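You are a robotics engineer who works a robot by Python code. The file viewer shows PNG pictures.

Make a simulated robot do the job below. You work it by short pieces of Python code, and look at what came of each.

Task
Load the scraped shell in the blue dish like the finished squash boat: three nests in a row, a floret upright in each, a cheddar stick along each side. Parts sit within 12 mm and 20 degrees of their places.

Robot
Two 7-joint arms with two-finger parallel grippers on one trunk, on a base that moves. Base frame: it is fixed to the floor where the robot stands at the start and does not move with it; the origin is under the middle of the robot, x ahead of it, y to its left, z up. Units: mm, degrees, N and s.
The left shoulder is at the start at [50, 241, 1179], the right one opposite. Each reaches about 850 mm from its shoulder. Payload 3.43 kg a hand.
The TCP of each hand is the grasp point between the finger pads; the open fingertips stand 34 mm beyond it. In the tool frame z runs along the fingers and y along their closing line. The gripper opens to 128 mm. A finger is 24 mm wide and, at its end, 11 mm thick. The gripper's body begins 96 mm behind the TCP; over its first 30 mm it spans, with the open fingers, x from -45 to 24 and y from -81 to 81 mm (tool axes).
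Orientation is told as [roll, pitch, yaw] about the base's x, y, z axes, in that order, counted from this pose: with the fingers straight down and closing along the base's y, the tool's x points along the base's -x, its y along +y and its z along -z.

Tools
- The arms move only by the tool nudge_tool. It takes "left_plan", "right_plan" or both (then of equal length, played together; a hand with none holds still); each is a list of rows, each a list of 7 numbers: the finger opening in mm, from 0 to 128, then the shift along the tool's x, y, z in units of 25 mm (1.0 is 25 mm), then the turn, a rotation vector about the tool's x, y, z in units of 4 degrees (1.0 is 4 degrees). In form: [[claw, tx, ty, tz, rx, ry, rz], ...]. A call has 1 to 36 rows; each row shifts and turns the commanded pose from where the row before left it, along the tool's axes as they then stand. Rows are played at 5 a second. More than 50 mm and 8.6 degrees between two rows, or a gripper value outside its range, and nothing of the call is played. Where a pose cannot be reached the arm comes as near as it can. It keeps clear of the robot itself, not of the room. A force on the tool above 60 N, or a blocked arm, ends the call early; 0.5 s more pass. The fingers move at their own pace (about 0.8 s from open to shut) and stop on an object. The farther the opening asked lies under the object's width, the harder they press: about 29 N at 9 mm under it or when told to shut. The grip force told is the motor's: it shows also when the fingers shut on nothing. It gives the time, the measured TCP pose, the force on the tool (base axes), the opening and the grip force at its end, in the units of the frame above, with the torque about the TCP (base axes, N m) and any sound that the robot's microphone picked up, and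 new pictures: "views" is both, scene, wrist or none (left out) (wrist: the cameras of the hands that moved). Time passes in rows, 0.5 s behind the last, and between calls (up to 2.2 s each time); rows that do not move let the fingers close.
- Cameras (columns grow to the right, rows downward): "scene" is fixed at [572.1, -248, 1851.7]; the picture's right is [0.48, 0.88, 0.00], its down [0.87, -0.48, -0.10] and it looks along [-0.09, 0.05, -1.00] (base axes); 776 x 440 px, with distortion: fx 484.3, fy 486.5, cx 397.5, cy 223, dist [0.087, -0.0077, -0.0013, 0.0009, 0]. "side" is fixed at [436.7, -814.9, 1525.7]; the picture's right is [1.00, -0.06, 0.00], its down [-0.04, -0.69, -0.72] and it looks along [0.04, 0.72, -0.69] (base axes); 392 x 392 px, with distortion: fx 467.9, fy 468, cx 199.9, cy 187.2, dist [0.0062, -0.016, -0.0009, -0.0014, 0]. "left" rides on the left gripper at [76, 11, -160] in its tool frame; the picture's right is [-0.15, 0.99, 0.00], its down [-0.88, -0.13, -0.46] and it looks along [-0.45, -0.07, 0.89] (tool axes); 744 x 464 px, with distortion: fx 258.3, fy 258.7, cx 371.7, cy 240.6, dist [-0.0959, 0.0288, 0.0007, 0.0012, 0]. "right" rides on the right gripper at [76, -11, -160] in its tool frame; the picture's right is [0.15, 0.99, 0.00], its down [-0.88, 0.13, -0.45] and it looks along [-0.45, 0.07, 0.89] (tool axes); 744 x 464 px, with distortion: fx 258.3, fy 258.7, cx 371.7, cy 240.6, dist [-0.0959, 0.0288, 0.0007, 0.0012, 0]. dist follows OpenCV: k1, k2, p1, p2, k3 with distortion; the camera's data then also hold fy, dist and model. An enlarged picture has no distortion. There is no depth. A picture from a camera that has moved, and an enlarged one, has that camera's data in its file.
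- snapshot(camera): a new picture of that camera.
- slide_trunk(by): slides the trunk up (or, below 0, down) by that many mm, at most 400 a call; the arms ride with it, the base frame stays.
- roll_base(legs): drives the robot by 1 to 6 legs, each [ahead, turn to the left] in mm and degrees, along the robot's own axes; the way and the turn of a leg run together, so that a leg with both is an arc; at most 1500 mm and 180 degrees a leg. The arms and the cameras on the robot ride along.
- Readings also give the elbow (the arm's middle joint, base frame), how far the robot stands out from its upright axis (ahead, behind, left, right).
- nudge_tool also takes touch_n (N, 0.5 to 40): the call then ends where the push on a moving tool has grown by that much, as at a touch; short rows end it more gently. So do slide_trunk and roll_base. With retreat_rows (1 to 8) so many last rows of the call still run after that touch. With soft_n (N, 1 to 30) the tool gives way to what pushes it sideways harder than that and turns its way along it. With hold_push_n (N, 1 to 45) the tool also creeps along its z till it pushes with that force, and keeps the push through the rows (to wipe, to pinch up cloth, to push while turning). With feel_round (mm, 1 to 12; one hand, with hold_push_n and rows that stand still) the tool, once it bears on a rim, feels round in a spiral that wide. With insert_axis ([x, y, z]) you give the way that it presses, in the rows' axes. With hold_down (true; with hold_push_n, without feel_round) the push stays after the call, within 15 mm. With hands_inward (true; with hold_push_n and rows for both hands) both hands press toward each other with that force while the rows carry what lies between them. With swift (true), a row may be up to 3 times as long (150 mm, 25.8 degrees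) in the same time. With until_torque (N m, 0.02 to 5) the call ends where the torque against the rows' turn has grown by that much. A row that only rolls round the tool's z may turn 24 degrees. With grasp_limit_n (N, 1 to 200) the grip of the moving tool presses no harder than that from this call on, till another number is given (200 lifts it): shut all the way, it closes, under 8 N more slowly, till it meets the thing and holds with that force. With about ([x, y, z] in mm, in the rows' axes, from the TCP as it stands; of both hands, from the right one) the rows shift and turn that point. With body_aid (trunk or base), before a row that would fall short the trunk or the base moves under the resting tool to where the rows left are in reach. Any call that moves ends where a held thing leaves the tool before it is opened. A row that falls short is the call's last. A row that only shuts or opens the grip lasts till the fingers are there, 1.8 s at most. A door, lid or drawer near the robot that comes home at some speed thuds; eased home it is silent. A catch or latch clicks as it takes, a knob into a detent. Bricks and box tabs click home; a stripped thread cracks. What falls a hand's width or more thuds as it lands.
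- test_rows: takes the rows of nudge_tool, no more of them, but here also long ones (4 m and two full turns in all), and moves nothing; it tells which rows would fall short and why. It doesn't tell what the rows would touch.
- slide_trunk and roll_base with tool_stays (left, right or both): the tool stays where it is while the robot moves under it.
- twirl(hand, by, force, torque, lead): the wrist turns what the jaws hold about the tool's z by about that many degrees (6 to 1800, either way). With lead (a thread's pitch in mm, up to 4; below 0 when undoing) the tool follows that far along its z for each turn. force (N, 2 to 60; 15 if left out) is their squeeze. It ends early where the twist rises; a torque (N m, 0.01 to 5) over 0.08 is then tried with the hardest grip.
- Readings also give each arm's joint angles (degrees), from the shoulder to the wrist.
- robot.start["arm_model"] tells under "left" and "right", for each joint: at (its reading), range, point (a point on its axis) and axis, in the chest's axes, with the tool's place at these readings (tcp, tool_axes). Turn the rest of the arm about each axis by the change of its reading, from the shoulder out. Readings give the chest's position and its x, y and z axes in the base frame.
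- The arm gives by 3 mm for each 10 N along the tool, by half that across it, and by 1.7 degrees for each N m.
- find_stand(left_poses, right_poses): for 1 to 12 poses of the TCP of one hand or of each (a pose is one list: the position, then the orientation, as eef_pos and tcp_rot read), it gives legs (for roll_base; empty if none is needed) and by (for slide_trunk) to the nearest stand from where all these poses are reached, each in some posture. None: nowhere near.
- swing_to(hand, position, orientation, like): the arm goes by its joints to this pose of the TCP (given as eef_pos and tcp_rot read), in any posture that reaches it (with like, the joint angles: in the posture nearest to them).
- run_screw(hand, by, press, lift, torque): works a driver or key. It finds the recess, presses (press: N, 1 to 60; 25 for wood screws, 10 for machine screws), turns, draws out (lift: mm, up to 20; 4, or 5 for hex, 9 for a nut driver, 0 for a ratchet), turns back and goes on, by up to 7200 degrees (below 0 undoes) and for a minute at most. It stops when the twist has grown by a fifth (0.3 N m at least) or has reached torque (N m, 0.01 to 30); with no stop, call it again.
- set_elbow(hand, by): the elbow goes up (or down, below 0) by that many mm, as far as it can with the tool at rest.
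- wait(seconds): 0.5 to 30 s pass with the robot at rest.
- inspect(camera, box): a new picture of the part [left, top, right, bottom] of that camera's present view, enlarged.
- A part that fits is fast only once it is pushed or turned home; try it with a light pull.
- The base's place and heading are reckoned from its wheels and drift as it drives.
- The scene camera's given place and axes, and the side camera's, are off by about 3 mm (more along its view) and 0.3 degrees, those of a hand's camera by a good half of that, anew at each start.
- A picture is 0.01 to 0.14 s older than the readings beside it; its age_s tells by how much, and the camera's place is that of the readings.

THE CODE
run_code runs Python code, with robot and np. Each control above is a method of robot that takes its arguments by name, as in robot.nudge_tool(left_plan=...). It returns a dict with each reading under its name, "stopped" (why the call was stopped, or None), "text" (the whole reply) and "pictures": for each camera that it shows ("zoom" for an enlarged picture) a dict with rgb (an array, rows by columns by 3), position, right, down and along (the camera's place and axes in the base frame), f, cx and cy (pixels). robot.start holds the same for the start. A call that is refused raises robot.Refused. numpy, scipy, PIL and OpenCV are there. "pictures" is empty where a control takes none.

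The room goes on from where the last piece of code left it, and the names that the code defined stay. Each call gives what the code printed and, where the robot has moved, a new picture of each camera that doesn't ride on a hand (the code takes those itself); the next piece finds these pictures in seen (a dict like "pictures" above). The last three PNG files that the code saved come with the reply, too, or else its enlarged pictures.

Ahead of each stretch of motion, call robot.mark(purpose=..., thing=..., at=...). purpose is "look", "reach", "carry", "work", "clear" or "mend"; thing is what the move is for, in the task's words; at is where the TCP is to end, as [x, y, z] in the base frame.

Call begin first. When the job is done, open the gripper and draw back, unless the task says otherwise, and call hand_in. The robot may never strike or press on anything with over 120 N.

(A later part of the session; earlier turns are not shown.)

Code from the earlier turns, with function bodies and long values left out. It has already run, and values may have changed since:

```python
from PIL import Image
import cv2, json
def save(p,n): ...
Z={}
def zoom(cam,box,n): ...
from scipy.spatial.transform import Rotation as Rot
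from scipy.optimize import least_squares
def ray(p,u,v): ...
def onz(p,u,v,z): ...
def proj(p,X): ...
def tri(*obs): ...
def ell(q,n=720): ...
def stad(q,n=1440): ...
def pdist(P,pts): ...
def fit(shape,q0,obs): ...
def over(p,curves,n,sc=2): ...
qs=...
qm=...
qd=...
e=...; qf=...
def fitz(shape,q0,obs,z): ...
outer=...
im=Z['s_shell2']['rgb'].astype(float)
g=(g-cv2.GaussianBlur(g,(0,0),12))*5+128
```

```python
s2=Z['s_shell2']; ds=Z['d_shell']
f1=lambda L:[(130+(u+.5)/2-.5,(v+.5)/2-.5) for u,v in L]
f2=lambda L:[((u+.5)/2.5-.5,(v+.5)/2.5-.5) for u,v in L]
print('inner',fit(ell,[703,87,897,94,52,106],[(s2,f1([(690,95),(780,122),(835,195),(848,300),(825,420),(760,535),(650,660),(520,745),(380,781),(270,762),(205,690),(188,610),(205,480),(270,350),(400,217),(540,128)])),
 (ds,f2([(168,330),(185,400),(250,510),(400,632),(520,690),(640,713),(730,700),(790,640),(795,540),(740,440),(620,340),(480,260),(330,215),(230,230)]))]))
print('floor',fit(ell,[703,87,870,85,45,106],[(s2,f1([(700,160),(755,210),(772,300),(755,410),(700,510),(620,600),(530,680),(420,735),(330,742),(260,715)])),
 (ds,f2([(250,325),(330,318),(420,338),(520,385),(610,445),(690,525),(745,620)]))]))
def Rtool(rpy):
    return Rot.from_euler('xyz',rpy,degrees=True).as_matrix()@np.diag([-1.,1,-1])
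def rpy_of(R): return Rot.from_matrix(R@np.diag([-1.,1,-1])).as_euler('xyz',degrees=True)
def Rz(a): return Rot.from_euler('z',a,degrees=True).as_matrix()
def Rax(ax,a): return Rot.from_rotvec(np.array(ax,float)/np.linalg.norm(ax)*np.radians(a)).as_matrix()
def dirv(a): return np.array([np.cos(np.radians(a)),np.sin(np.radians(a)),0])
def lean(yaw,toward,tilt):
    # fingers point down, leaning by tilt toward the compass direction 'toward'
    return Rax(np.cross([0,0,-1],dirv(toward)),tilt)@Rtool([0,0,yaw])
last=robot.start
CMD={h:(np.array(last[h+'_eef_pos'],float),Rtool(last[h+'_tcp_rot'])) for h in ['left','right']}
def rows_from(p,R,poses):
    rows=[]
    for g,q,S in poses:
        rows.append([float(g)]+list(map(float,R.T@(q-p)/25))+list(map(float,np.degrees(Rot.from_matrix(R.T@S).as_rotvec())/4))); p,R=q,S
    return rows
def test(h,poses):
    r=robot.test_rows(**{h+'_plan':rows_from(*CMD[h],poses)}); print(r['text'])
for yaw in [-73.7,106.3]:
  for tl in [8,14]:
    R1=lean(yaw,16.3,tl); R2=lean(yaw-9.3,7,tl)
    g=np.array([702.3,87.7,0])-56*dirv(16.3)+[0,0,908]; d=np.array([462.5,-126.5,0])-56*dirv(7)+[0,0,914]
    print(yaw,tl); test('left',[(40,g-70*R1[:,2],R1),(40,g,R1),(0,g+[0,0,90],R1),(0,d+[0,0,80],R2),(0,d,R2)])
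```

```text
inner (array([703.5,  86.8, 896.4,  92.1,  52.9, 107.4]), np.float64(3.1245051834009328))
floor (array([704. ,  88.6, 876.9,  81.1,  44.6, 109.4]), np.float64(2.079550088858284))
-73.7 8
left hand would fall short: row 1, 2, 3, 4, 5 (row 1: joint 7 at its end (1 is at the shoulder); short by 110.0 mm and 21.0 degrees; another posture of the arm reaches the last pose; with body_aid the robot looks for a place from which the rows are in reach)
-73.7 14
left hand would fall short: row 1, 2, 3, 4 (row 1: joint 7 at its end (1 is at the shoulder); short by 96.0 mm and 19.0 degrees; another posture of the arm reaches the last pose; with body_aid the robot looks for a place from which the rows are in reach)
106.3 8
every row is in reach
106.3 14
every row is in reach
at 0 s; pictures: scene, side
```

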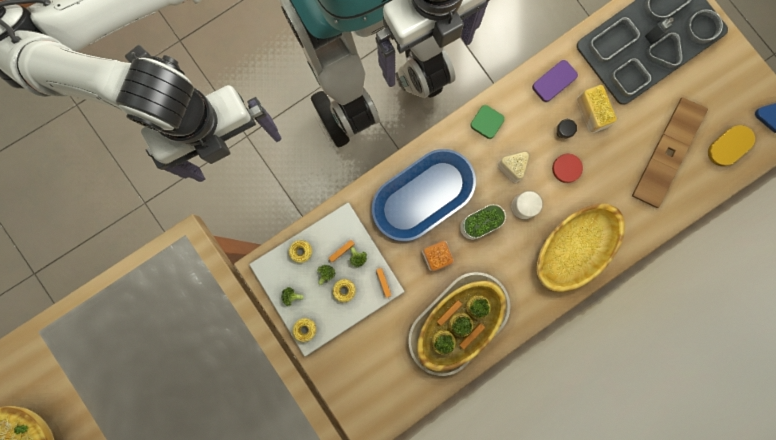

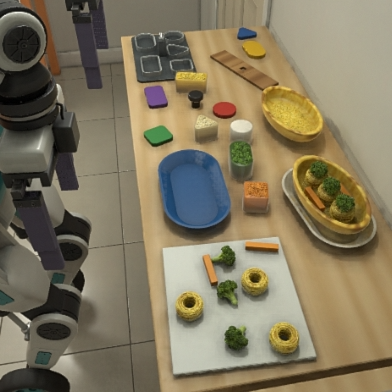

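```python
from scipy.spatial.transform import Slerp
from scipy.ndimage import gaussian_filter1d
def pose(h): return np.array(last[h+'_eef_pos'],float),Rtool(last[h+'_tcp_rot'])
GR={'left':128.,'right':128.}
def path(h,wps,step=42,ang=7.6,blend=0.7,ramp=2.0,start=None,g0=None):
    # wps: (opening, position, rotation); returns evenly timed, eased poses with rounded corners
    p,R=start if start is not None else pose(h)
    P=[p]+[np.array(w[1],float) for w in wps]; Rs=[R]+[w[2] for w in wps]; G=[GR[h] if g0 is None else g0]+[w[0] for w in wps]
    T=[0]
    for i in range(len(wps)):
        sc=wps[i][3] if len(wps[i])>3 else 1
        T.append(T[-1]+max(np.linalg.norm(P[i+1]-P[i])/step/sc,np.degrees(Rot.from_matrix(Rs[i].T@Rs[i+1]).magnitude())/ang,1e-3))
    T=np.array(T); tt=np.linspace(0,T[-1],801); dt=tt[1]
    PP=np.stack([np.interp(tt,T,np.array(P)[:,k]) for k in range(3)],1)
    Q=Slerp(T,Rot.from_matrix(np.array(Rs)))(tt).as_quat()
    for i in range(1,len(Q)):
        if Q[i]@Q[i-1]<0: Q[i]*=-1
    def sm(A):
        if len(wps)<2: return A
        E=np.r_[2*A[0]-A[:0:-1],A,2*A[-1]-A[-2::-1]]
        return gaussian_filter1d(E,min(blend/dt,190),axis=0)[800:1601]
    PP=sm(PP);Q=sm(Q)
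    n=max(2,int(np.ceil(T[-1]+ramp))); k=np.arange(n)+.5
    v=np.minimum(1,np.minimum(k,n-k)/max(ramp,1e-3)); s=np.cumsum(v)/v.sum()
    out=[]
    for x in s:
        i=int(round(x*800)); out.append((float(np.interp(tt[i],T,G)),PP[i],Rot.from_quat(Q[i]).as_matrix()))
    return out
def show(r,hs):
    print('t',r['clock'],'stopped',r['stopped'])
    for h in hs: print(h,r[h+'_eef_pos'],r[h+'_tcp_rot'],'F',r[h+'_wrist_force'],'M',r[h+'_moment'],'w',r[h+'_gripper_width'],'g',r[h+'_grip_force'],'J',r[h+'_joint angles'])
    tx=[l for l in r['text'].split('\n') if not any(l.startswith(k) for k in ['left_','right_','clock','trunk','robot x','stands','chest'])]
    print(' | '.join(tx))
def play(h,poses,views='wrist',**kw):
    global last
    rows=rows_from(*pose(h),poses)
    r=robot.nudge_tool(**{h+'_plan':rows},views=views,**kw); last=r; GR[h]=poses[-1][0]; show(r,[h]); return r
def test(h,poses):
    r=robot.test_rows(**{h+'_plan':rows_from(*pose(h),poses)}); print(len(poses),r['text']); return 'every row' in r['text']
SH=np.array([702.5,87.4,897.]); tl=12
R1=lean(106.3,16.3,tl)
rim=SH-56.3*dirv(16.3)           # middle of the near rim
tip=rim+17*R1[:,2]; g1=tip-34*R1[:,2]
pre=g1-55*R1[:,2]
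ps=path('left',[(50,pre+[-40,-12,45],Rz(-10)@R1),(44,pre,R1)])
print(pre)
if test('left',ps):
    robot.mark(purpose='reach',thing='scraped shell',at=list(map(float,g1)))
    r=play('left',ps); save(r['pictures']['left'],'w.png'); W1=r['pictures']['left']
```

```text
[634.1  67.4 967.4]
17 every row is in reach
t 4.2 stopped None
left [635.4, 69.7, 968.1] [-11.9, -0.1, 106.5] F [0.7, -0.3, -0.5] M [0.0, 0.02, -0.02] w 48.2 g 0.1 J [102.7, 3.1, -115.0, 49.9, -74.9, 74.5, -29.5]
left joints allow a turn about the tool's z of: [140.0, -210.0]
at 4 s; pictures: scene, side, w.png
```

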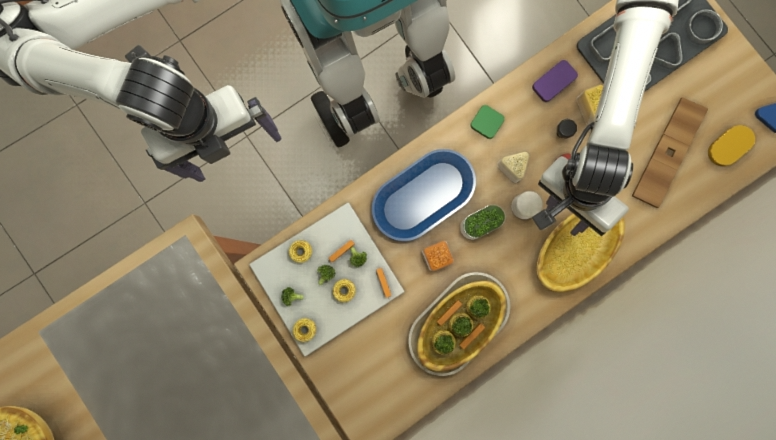

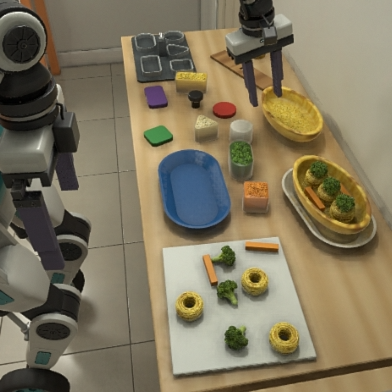

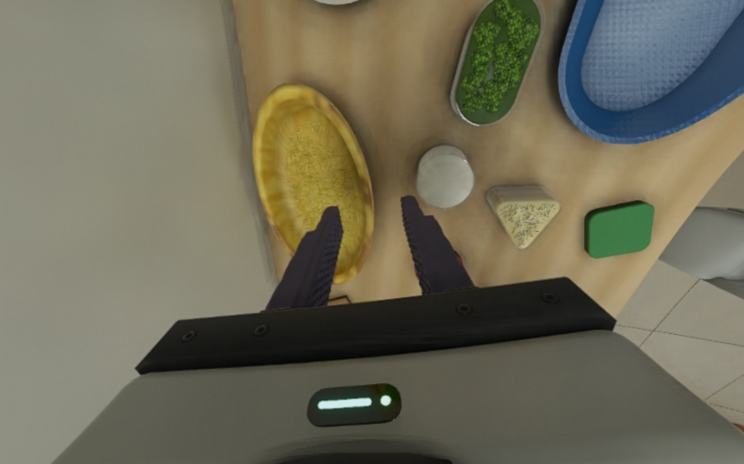

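```python
r=robot.inspect(camera='left',box=[200,60,480,300]); zl=r['pictures']['zoom']
p,R=pose('left')
def tips(p,R,w):
    out=[]
    for s in (1,-1):
        out.append(np.array([p+R@np.array(v) for v in [(12,s*w/2,34),(-12,s*w/2,34),(-12,s*(w/2+11),34),(12,s*(w/2+11),34),(12,s*w/2,34)]]))
    return out
over(zl,[ell([702.5,87.4,897,102.8,60.6,106.3]),ell([702.5,87.4,897,93,52.9,106.3]),[rim]]+tips(p,R,48.2),'o1.png',1.5)
r=robot.inspect(camera='left',box=[500,0,744,170]); zl2=r['pictures']['zoom']
over(zl2,[stad(qd),stad(qf)],'o2.png',1.5)
```

```text
at 4 s; pictures: o1.png, o2.png
```

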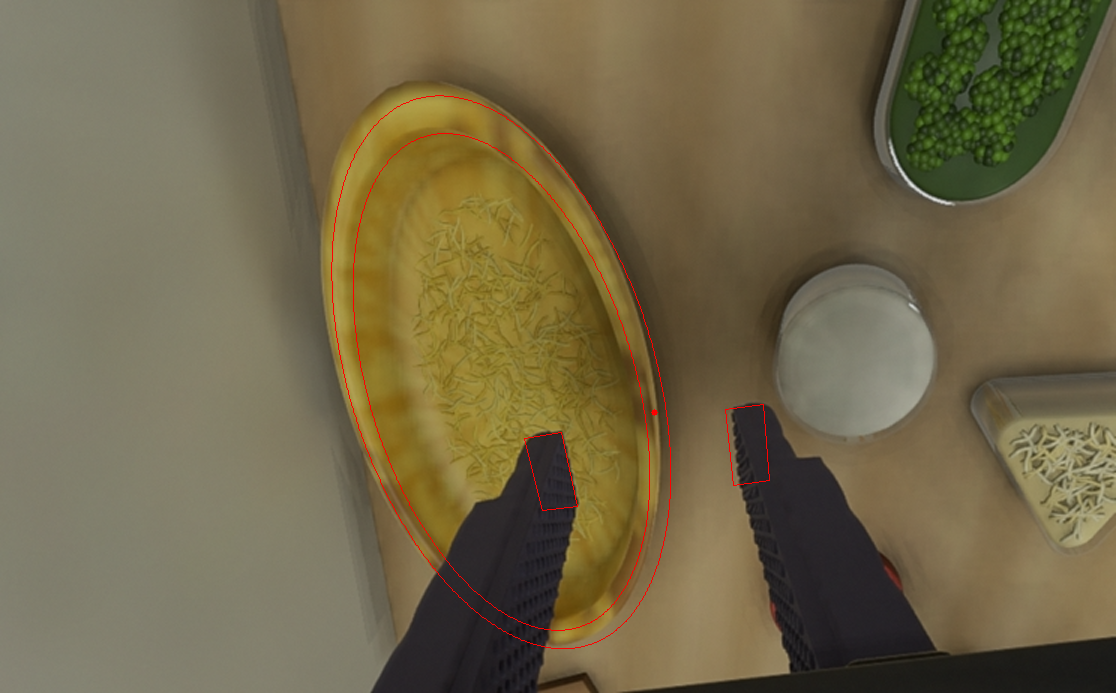

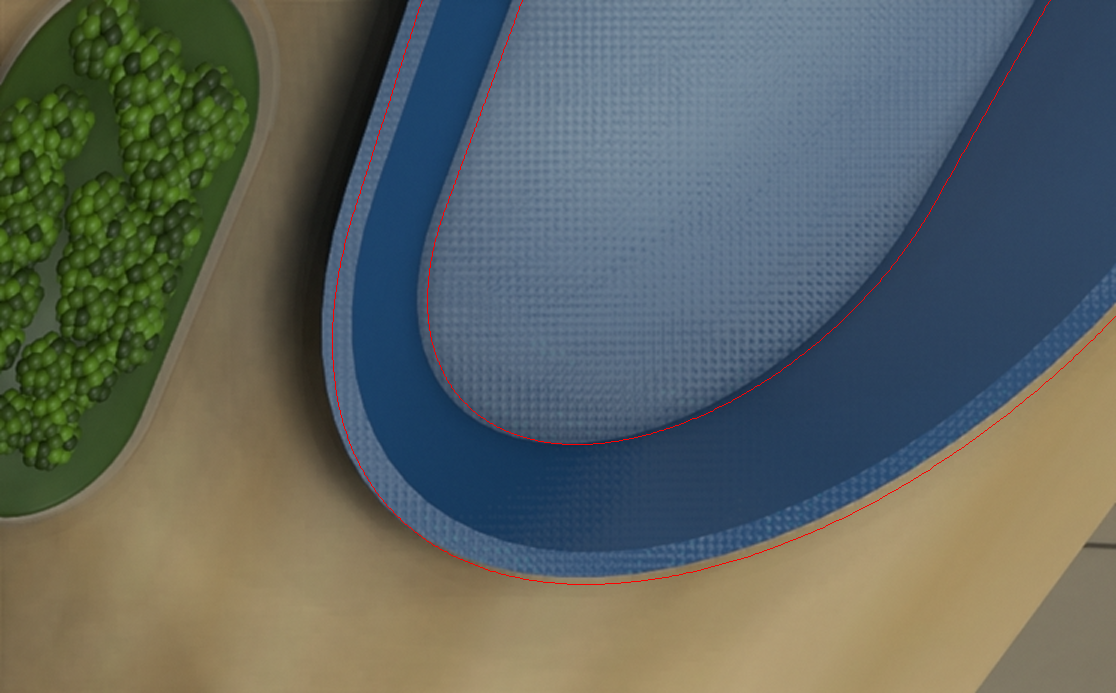

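```python
f15=lambda L:[((u+.5)/1.5-.5,(v+.5)/1.5-.5) for u,v in L]
ho=f15([(420,80),(370,108),(335,180),(321,260),(333,370),(375,480),(420,548),(570,643),(625,612),(655,520),(660,440),(645,330),(600,220),(540,140),(480,95)])
for z in (893,897,901): print(fitz(ell,[703,87,103,60,106],[(zl,ho)],z))
print(fit(ell,[703,87,897,103,60,106],[(zl,ho),(Z['s_shell'],outer)]))
hd=f15([(408,0),(370,110),(335,230),(322,330),(335,420),(380,497),(470,557),(580,577),(700,564),(850,507),(1000,410),(1115,305)])
sd=[(470,36),(540,59),(582,110),(593,165),(580,220),(545,262),(460,323),(380,382),(305,406),(230,382),(187,333),(174,275),(190,215),(222,177),(300,122),(390,60)]
print(fit(stad,qd,[(zl2,hd),(Z['s_dish'],sd)]))
print(fitz(stad,[462,-126,116,65,97],[(Z['s_dish'],sd)],866))
r=least_squares(lambda q:pdist(proj(zl2,stad([q[0],q[1],q[2],116.5,65.3,97.2])),hd),[462,-126,866]);print(r.x,r.fun.std())
```

```text
(array([707.2,  86.8, 893. , 105.4,  61.7, 105.7]), np.float64(1.534691638459695))
(array([705.5,  85. , 897. , 103.6,  60.6, 105.7]), np.float64(1.534691638459988))
(array([703.9,  83.2, 901. , 101.8,  59.5, 105.7]), np.float64(1.5346916384617273))
(array([702. ,  84.4, 903.6, 102.4,  59.6, 105.9]), np.float64(2.641231188962345))
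(array([ 461.9, -126.1,  862.6,  115.7,   66.7,   96.8]), np.float64(1.6719456918627982))
(array([ 461.8, -126. ,  866. ,  116.1,   65.4,   97. ]), np.float64(0.5272940547568826))
[ 467.  -127.4  869.9] 0.897234796139396
at 4 s; pictures: none, as the robot has not moved
```

```python
SH=np.array([705.2,84.6,898.]); R1=lean(106.0,16.0,12)
rim=SH-56.0*dirv(16.0); g1=rim+(18-34)*R1[:,2]
ps=path('left',[(34,g1,R1)],step=25)
ps+= [(0,g1,R1)]
r=play('left',ps); save(r['pictures']['left'],'w.png')
```

```text
t 6.3 stopped None
left [648.0, 68.9, 914.2] [-12.3, 0.3, 105.9] F [0.8, 1.2, 1.1] M [-0.03, -0.07, 0.02] w 9.0 g 28.9 J [96.2, 0.6, -116.1, 43.7, -76.9, 70.1, -32.2]
left joints allow a turn about the tool's z of: [140.0, -210.0]
at 6 s; pictures: scene, side, w.png
```

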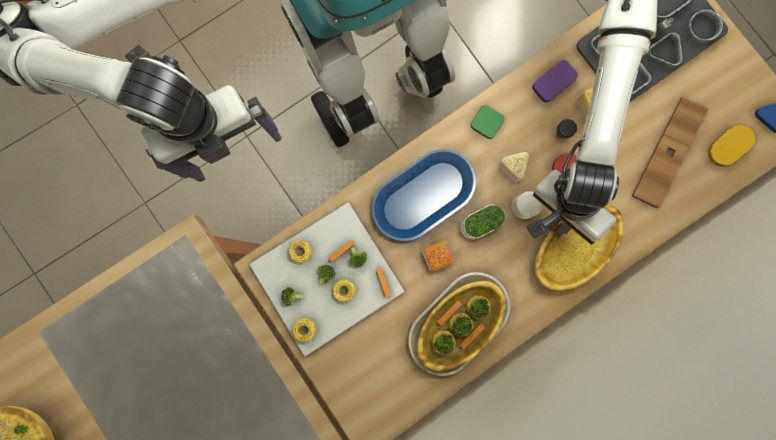

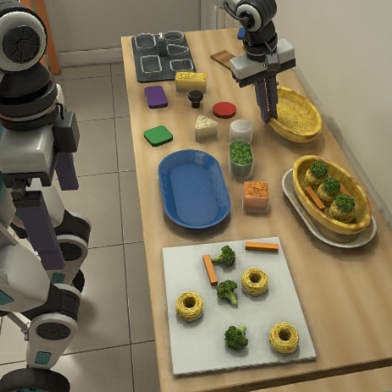

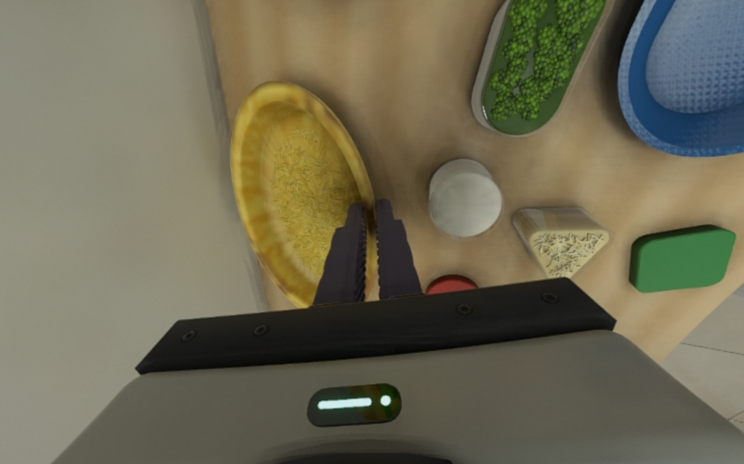

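```python
robot.mark(purpose='carry',thing='scraped shell',at=[408.,-134.,920.])
p,R=pose('left')
r=play('left',path('left',[(0,p+[-6,-4,75],R1)],step=25)); W2=r['pictures']['left']
zl=robot.inspect(camera='left',box=[200,60,480,320])['pictures']['zoom']
zd=robot.inspect(camera='side',box=[230,40,350,160])['pictures']['zoom']
over(zl,[],'o1.png',1.5);over(zd,[],'o2.png',2)
```

```text
t 7.9 stopped None
left [643.2, 62.1, 987.6] [-11.7, -0.1, 105.8] F [-0.3, -0.4, -1.3] M [-0.06, 0.14, 0.03] w 8.9 g 29.0 J [102.9, 0.7, -113.0, 44.2, -74.5, 77.6, -33.2]
left joints allow a turn about the tool's z of: [140.0, -210.0]
at 8 s; pictures: scene, side, o1.png, o2.png
```

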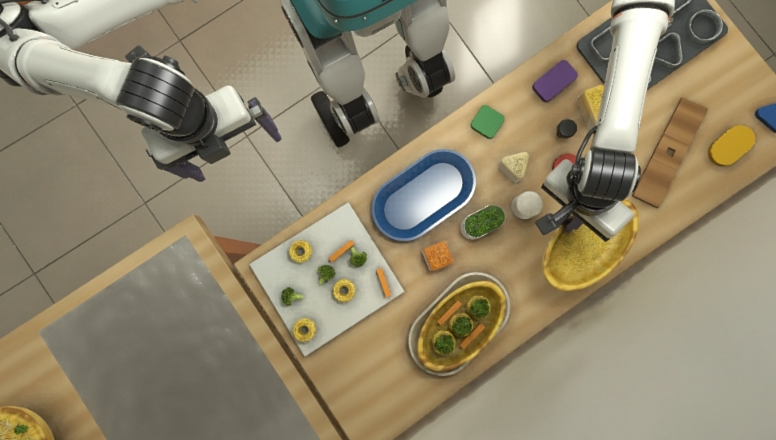

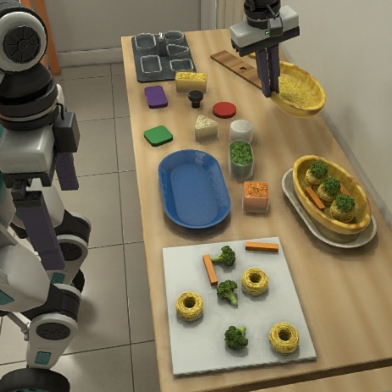

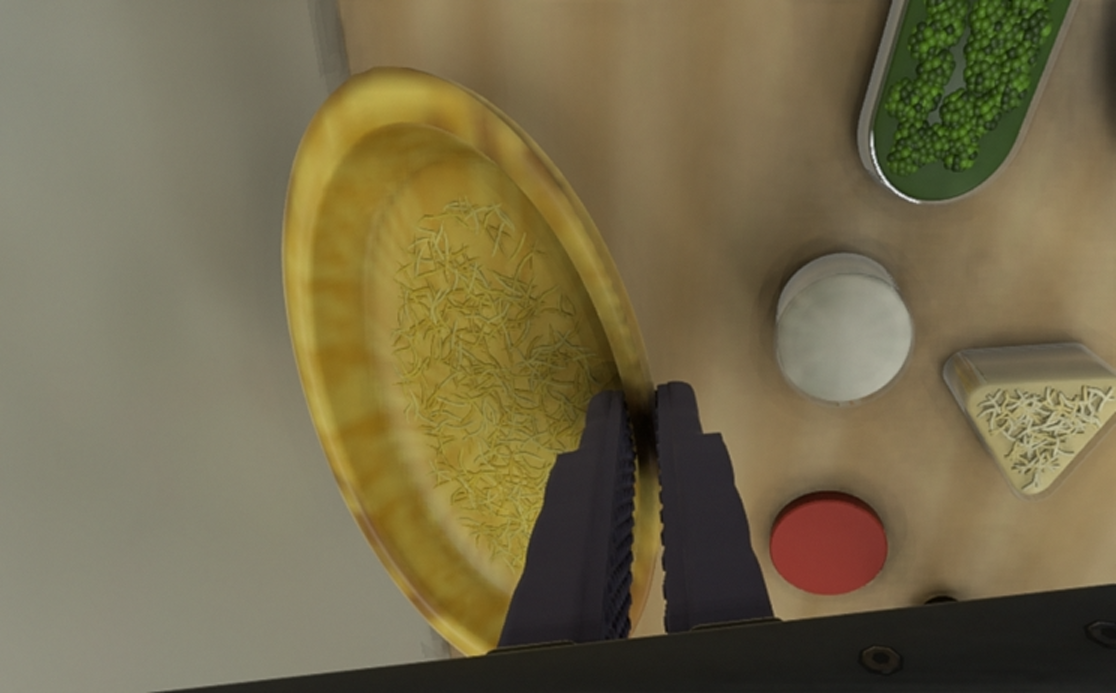

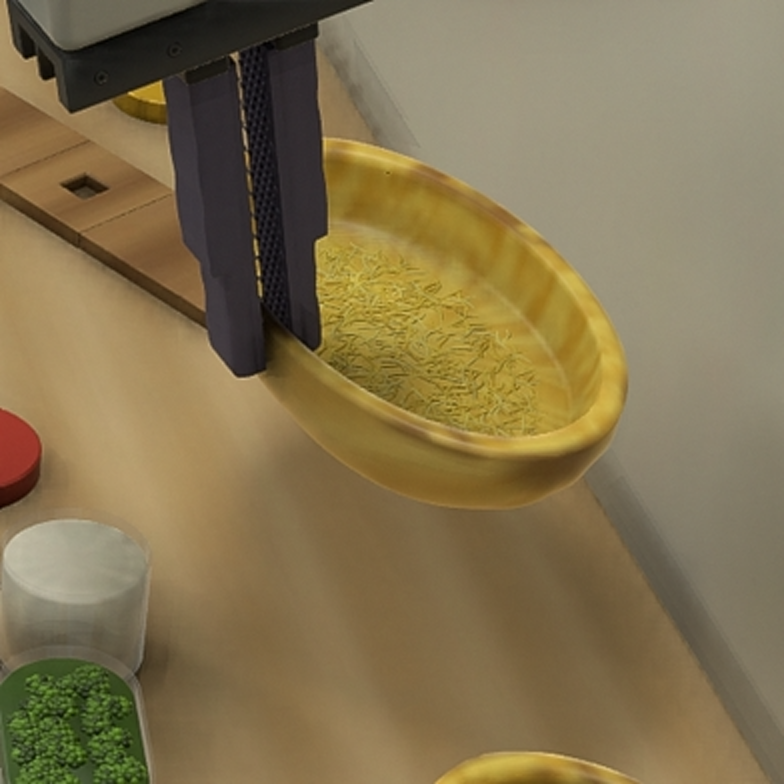

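```python
f2x=lambda L:[((u+.5)/2-.5,(v+.5)/2-.5) for u,v in L]
ho=f15([(390,67),(340,88),(300,145),(283,240),(292,350),(330,470),(390,585),(455,650),(640,330),(600,235),(540,150),(470,90),(430,72),(655,520),(645,610)])
so=f2x([(335,138),(400,152),(480,190),(560,257),(610,320),(627,375)])
def ell6(q,A=103.2,B=60.4):
    E=ell([0,0,0,A,B,0]); M=Rz(q[3])@Rax([1,0,0],q[4])@Rax([0,1,0],q[5]); return E@M.T+q[:3]
zs=robot.inspect(camera='scene',box=[525,190,650,300])['pictures']['zoom']
r=least_squares(lambda q:np.r_[pdist(proj(zl,ell6(q)),ho),.3*pdist(proj(zd,ell6(q)),so)],[698,78,980,106,0,0],diff_step=1e-5,x_scale=1);print(r.x,r.fun)
r=least_squares(lambda q:np.r_[pdist(proj(zl,ell6(q)),ho),.3*pdist(proj(zd,ell6(q)),so)],[698,78,980,106,-8,1]);print(r.x,r.fun);q6=r.x
over(zl,[ell6(q6)],'o1.png',1);over(zd,[ell6(q6)],'o2.png',2);over(zs,[ell6(q6)],'o3.png',1.5)
```

```text
[699.5  78.3 970.6 101.5   2.1   1. ] [-0.  -0.5 -1.2 -0.1  0.3  1.7 -1.2 -0.3 -2.5 -2.   0.2  1.2  1.   4.6
 -1.9 -0.   0.2  0.7  1.3  0.7 -0.2]
[699.5  78.3 970.6 101.5   2.1   1. ] [-0.  -0.5 -1.2 -0.1  0.3  1.7 -1.2 -0.3 -2.5 -2.   0.2  1.2  1.   4.6
 -1.9 -0.   0.2  0.7  1.3  0.7 -0.2]
at 8 s; pictures: o1.png, o2.png, o3.png
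```

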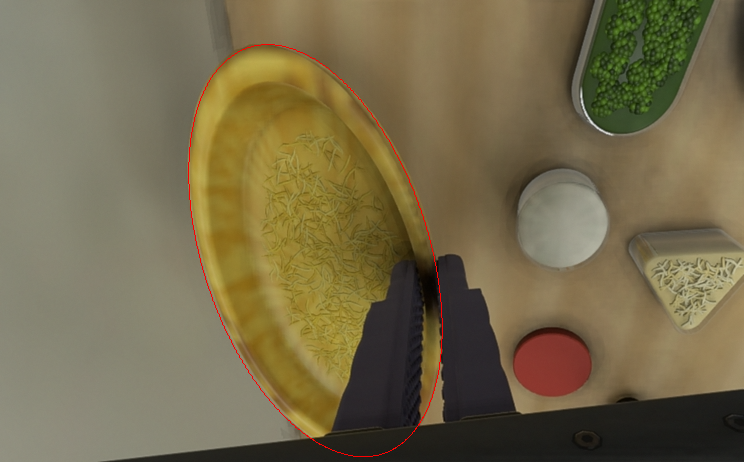

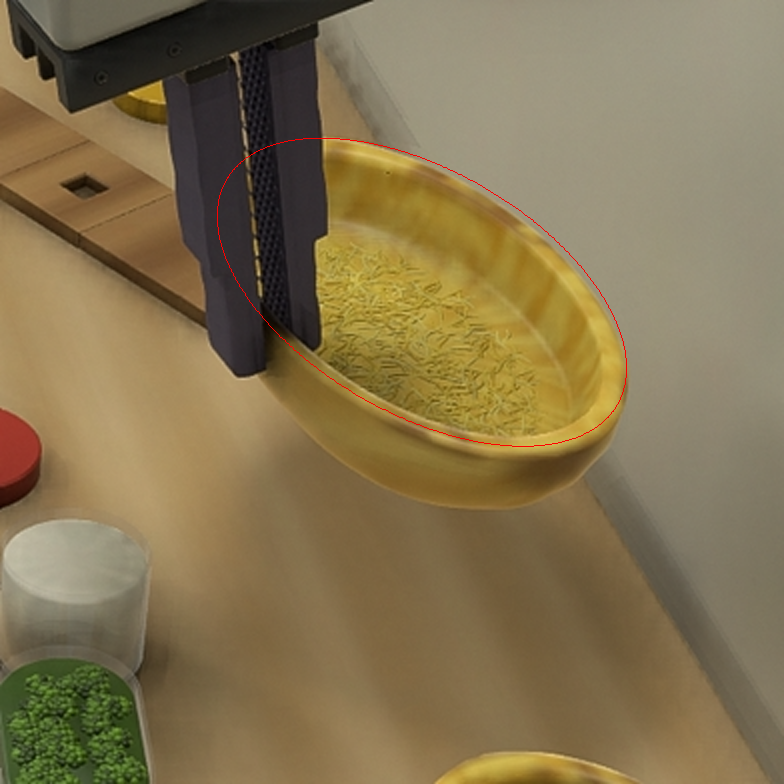

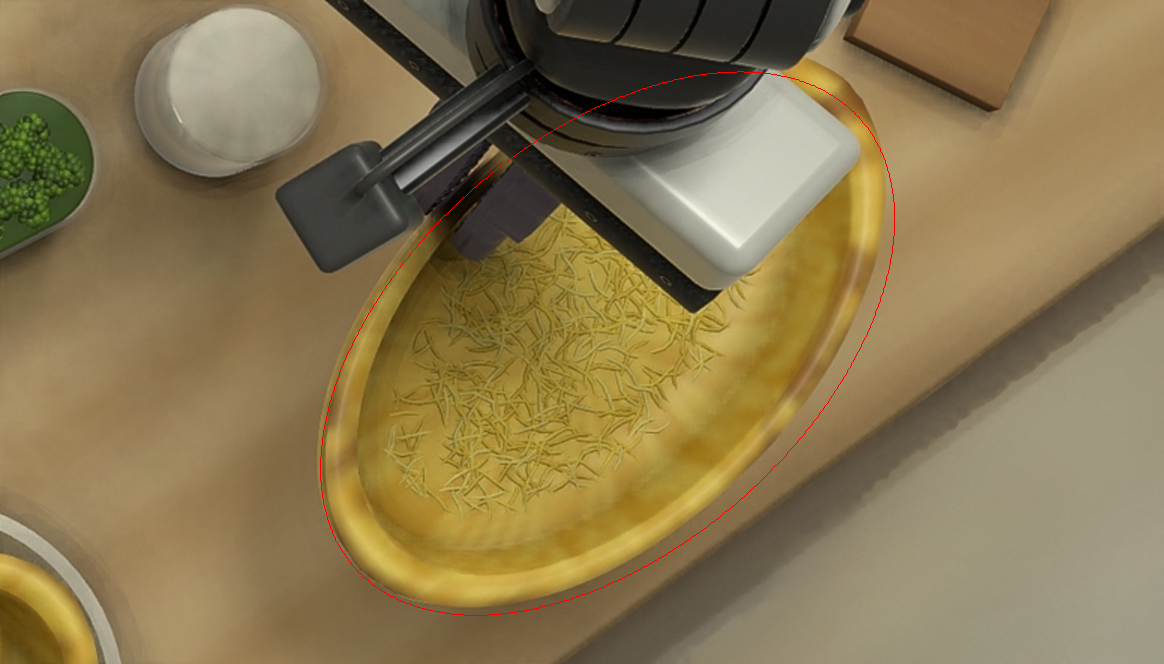

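```python
sco=f15([(810,58),(850,88),(876,130),(886,200),(873,280),(830,375),(770,448),(680,527),(580,585),(480,606),(400,592),(345,548),(319,460),(330,380),(365,305)])
bs=np.array([3.0,-3.0,0])
for q0 in ([698,78,975,106,-8,0],[698,78,970,106,8,0]):
    r=least_squares(lambda q:np.r_[pdist(proj(zl,ell6(q)),ho),pdist(proj(zs,ell6(q)-bs),sco),.3*pdist(proj(zd,ell6(q)-[1,-3,0]),so)],q0);print(r.x,r.fun);q6=r.x
over(zl,[ell6(q6)],'o1.png',1);over(zd,[ell6(q6)],'o2.png',1.5);over(zs,[ell6(q6)-bs],'o3.png',1)
```

```text
[698.6  77.1 970.2 104.4   1.9  -1. ] [ 1.3  0.5 -1.1 -1.  -1.4 -0.4 -2.8 -0.7 -0.7 -0.8  1.1  2.2  2.2  8.3
  3.1 -2.8 -0.6  1.   2.9  2.1  0.5  2.5  2.5 -0.   0.4  0.2 -1.  -2.
 -3.1 -1.3  1.1  0.7  0.6  0.8  0.1 -0.5]
[698.6  77.1 970.2 104.4   1.9  -1. ] [ 1.3  0.5 -1.1 -1.  -1.4 -0.4 -2.8 -0.7 -0.7 -0.8  1.1  2.2  2.2  8.3
  3.1 -2.8 -0.6  1.   2.9  2.1  0.5  2.5  2.5 -0.   0.4  0.2 -1.  -2.
 -3.1 -1.3  1.1  0.7  0.6  0.8  0.1 -0.5]
at 8 s; pictures: o1.png, o2.png, o3.png
```

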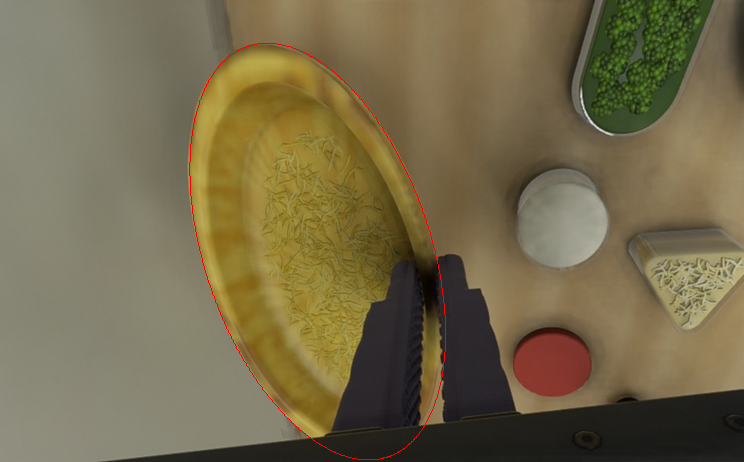

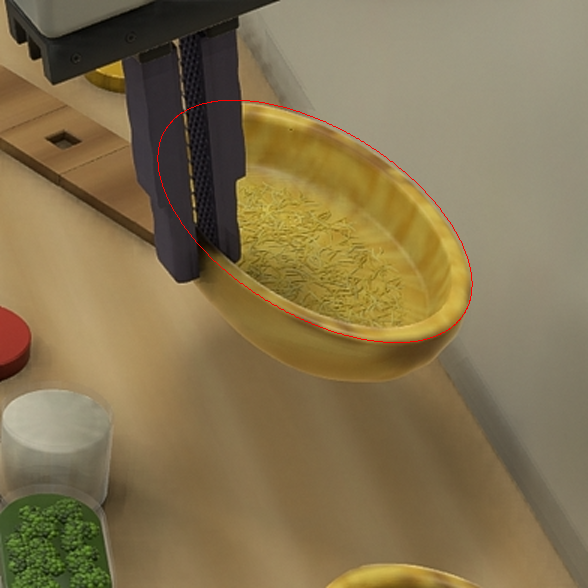

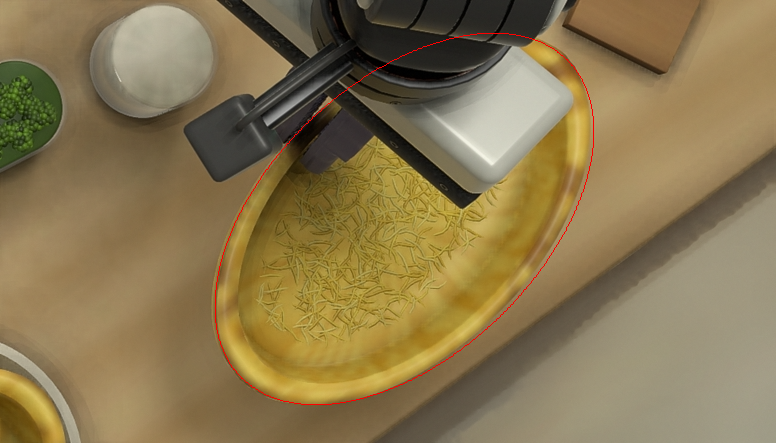

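```python
print(tri((Z['s_mid'],357,234),(Z['d_dish'],289,90)),tri((Z['s_mid'],461,195),(Z['d_dish'],291,12)),tri((Z['s_mid'],252,315),(Z['d_dish'],336,199)))
p,R=pose('left')
Ms=Rz(105.0)@Rax([1,0,0],1.9)@Rax([0,1,0],-0.5)
Rrel=Ms.T@R; prel=Ms.T@(p-np.array([698.8,77.3,970.2]))
def shell_tcp(c,yaw): M=Rz(yaw); return np.array(c)+M@prel,M@Rrel
D=np.array([465.0,-127.8,0])
pa,Ra=shell_tcp([660,40,990],103.5); pb,Rb=shell_tcp(D+[4,4,988],97.0); pc,Rc=shell_tcp(D+[0,0,930],97.0)
ps=path('left',[(0,pa,Ra),(0,pb,Rb),(0,pc,Rc,.7)],step=30)
if test('left',ps):
    r=play('left',ps)
    zl=robot.inspect(camera='left',box=[180,40,500,320])['pictures']['zoom']
    zd=robot.inspect(camera='side',box=[135,115,265,245])['pictures']['zoom']
    zs=robot.inspect(camera='scene',box=[360,140,490,250])['pictures']['zoom']
    qd2=[465,-127.8,866,116.2,65.4,97]
    over(zl,[stad(qd2)],'o1.png',1.5);over(zd,[],'o2.png',2);over(zs,[],'o3.png',1)
```

```text
(array([569.9, -47.5, 882.3]), [1.9, 1.9]) (array([583.5,  48.6, 879. ]), [2.1, 2.1]) (array([ 587.1, -160.1,  882.2]), [1.6, 1.6])
15 every row is in reach
t 11.3 stopped None
left [405.7, -133.7, 946.0] [-13.7, 0.2, 97.9] F [-0.2, -0.5, -3.1] M [0.0, 0.17, -0.02] w 8.9 g 29.2 J [113.5, -16.1, -112.8, 82.5, -76.1, 67.9, 11.4]
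left joints allow a turn about the tool's z of: [180.0, 0.0]
at 11 s; pictures: scene, side, o1.png, o2.png, o3.png
```

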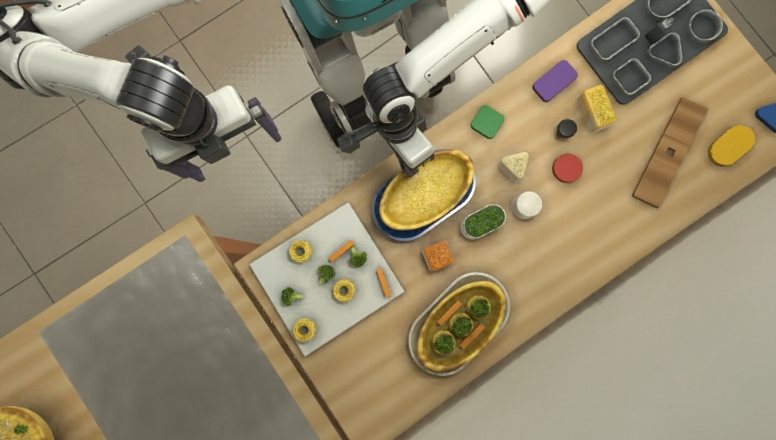

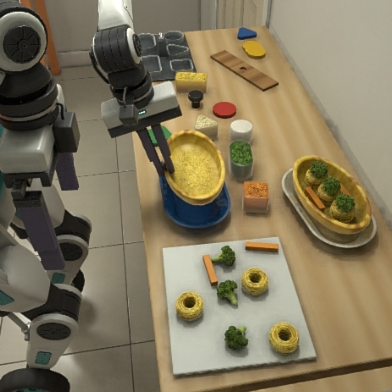

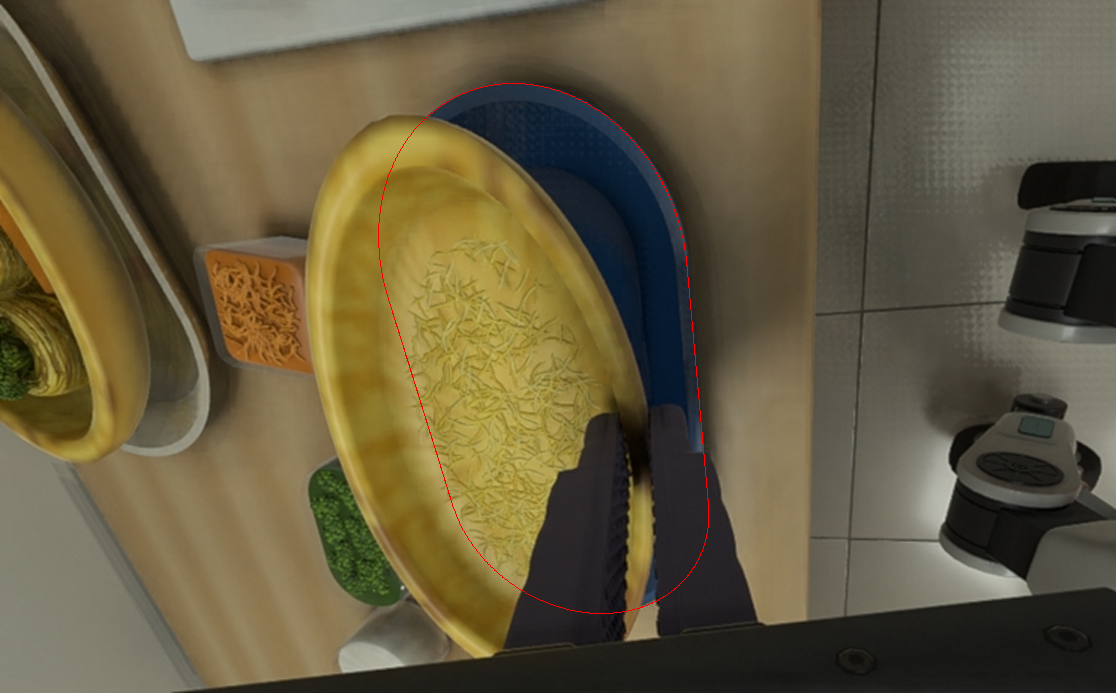

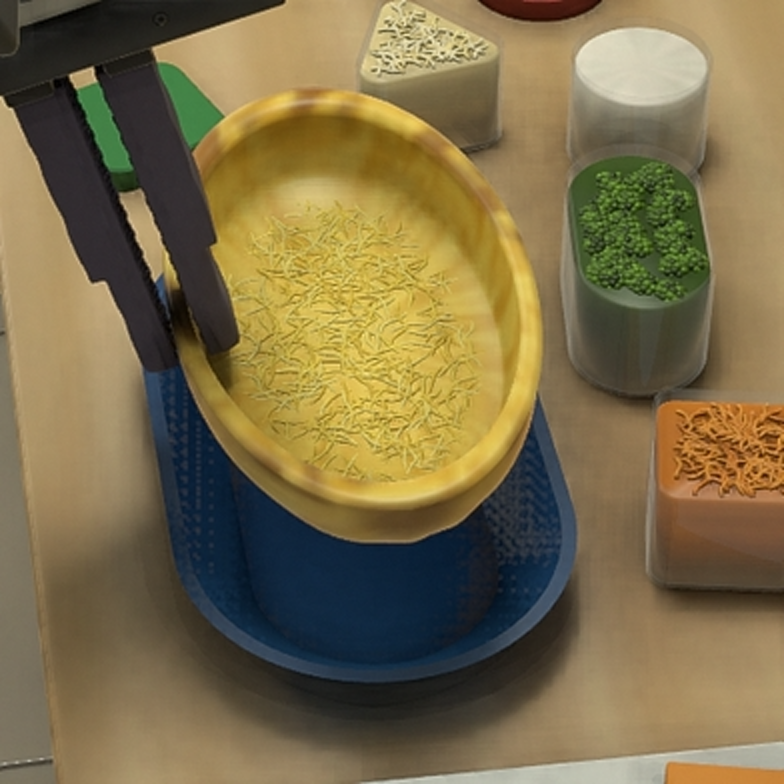

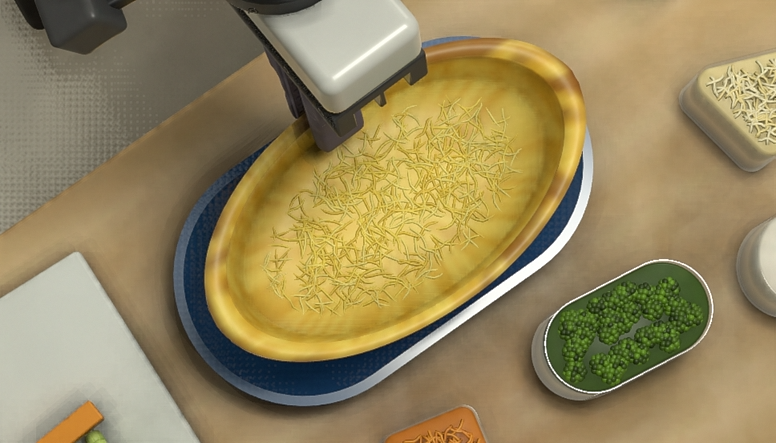

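```python
pts=[(490,38),(545,53),(578,88),(586,130),(572,190),(530,250),(470,302),(400,342),(315,361),(250,346),(213,305),(205,270),(220,210),(260,152)]
print(fitz(ell,[462,-126,103,60,97],[(zs,pts)],930))
pd_,Rd=shell_tcp(D+[0.8,0,896],97.0)
p,R=pose('left')
ps=[(0,p+(pd_-p)*s,Rd) for s in np.linspace(0,1,10)[1:]]
r=play('left',ps,touch_n=4)
zd=robot.inspect(camera='side',box=[135,115,265,245])['pictures']['zoom'];over(zd,[],'o2.png',2)
```

```text
(array([ 463. , -123.9,  930. ,  102.3,   61.1,   96.8]), np.float64(0.778257046237413))
t 13.5 stopped stopped in row 9 (left hand): the force on the tool changed by as much as was asked; the commanded pose now lies on the row's line, as far along as the tool got
left [407.1, -137.4, 919.7] [-13.7, 0.7, 97.8] F [-0.3, -0.2, -2.5] M [-0.02, 0.16, 0.01] w 8.9 g 29.1 J [108.5, -16.5, -112.9, 81.4, -81.0, 68.1, 12.9]
left joints allow a turn about the tool's z of: [180.0, -30.0] | stopped in row 9 (left hand): the force on the tool changed by as much as was asked; the commanded pose now lies on the row's line, as far along as the tool got
at 13 s; pictures: scene, side, o2.png
```

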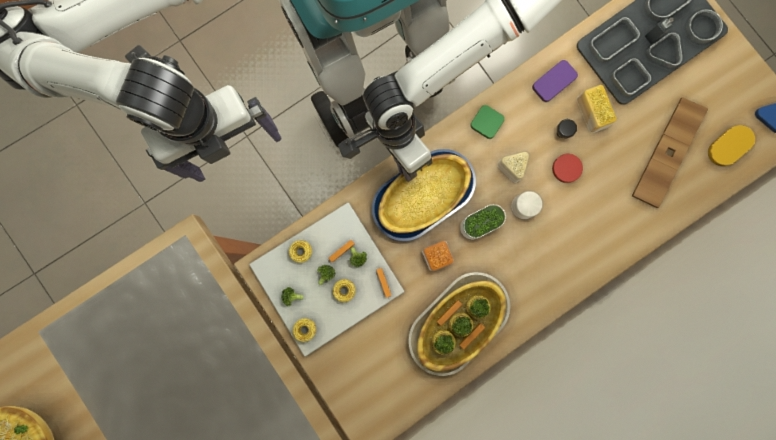

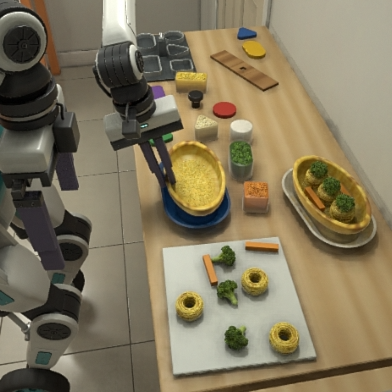

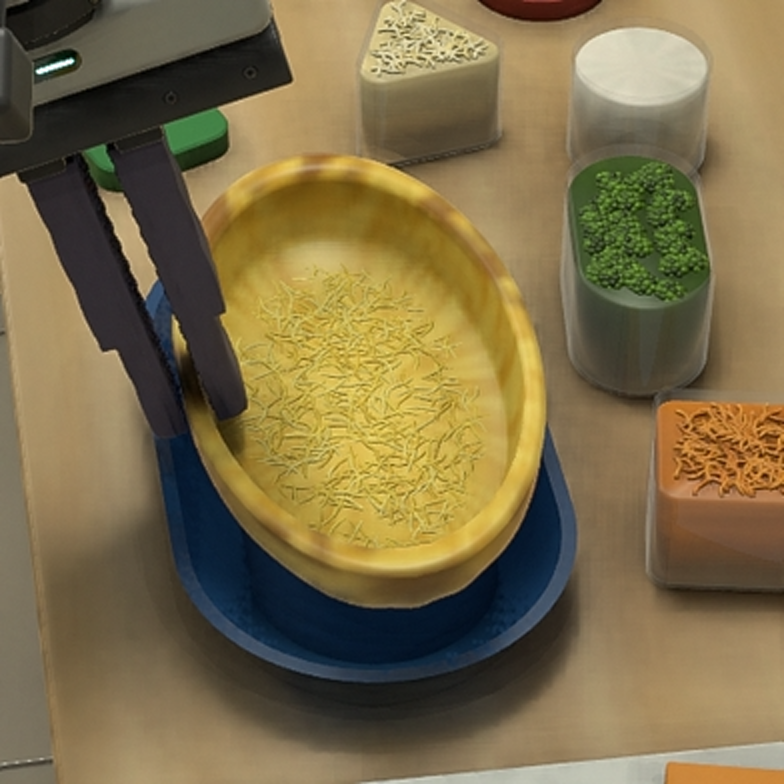

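```python
p,R=pose('left')
park=np.array([340.,170.,1060.])
robot.mark(purpose='clear',thing='scraped shell',at=list(map(float,park)))
p1=p+[0,0,-2.0]
ps=[(0,p1,R),(28,p1,R),(28,p1,R)]
ps+=path('left',[(30,p1-60*R[:,2],R,.7),(40,p1+[-25,50,110],R),(60,park,Rtool([0,0,70]))],start=(p1,R),g0=28)
if test('left',ps):
    r=play('left',ps,views='none')
    zs=robot.inspect(camera='scene',box=[360,140,490,250])['pictures']['zoom'];over(zs,[],'o3.png',1.5)
    zd=robot.inspect(camera='side',box=[135,115,265,245])['pictures']['zoom'];over(zd,[],'o2.png',2)
```

```text
16 every row is in reach
t 17.2 stopped None
left [339.5, 169.5, 1061.8] [0.1, -0.1, 70.0] F [0.2, -0.6, -0.3] M [0.01, 0.0, 0.02] w 60.1 g 0.1 J [121.8, 47.1, -100.1, 124.1, -64.9, 89.6, -35.1]
left joints allow a turn about the tool's z of: [140.0, -230.0]
at 17 s; pictures: scene, side, o3.png, o2.png
```

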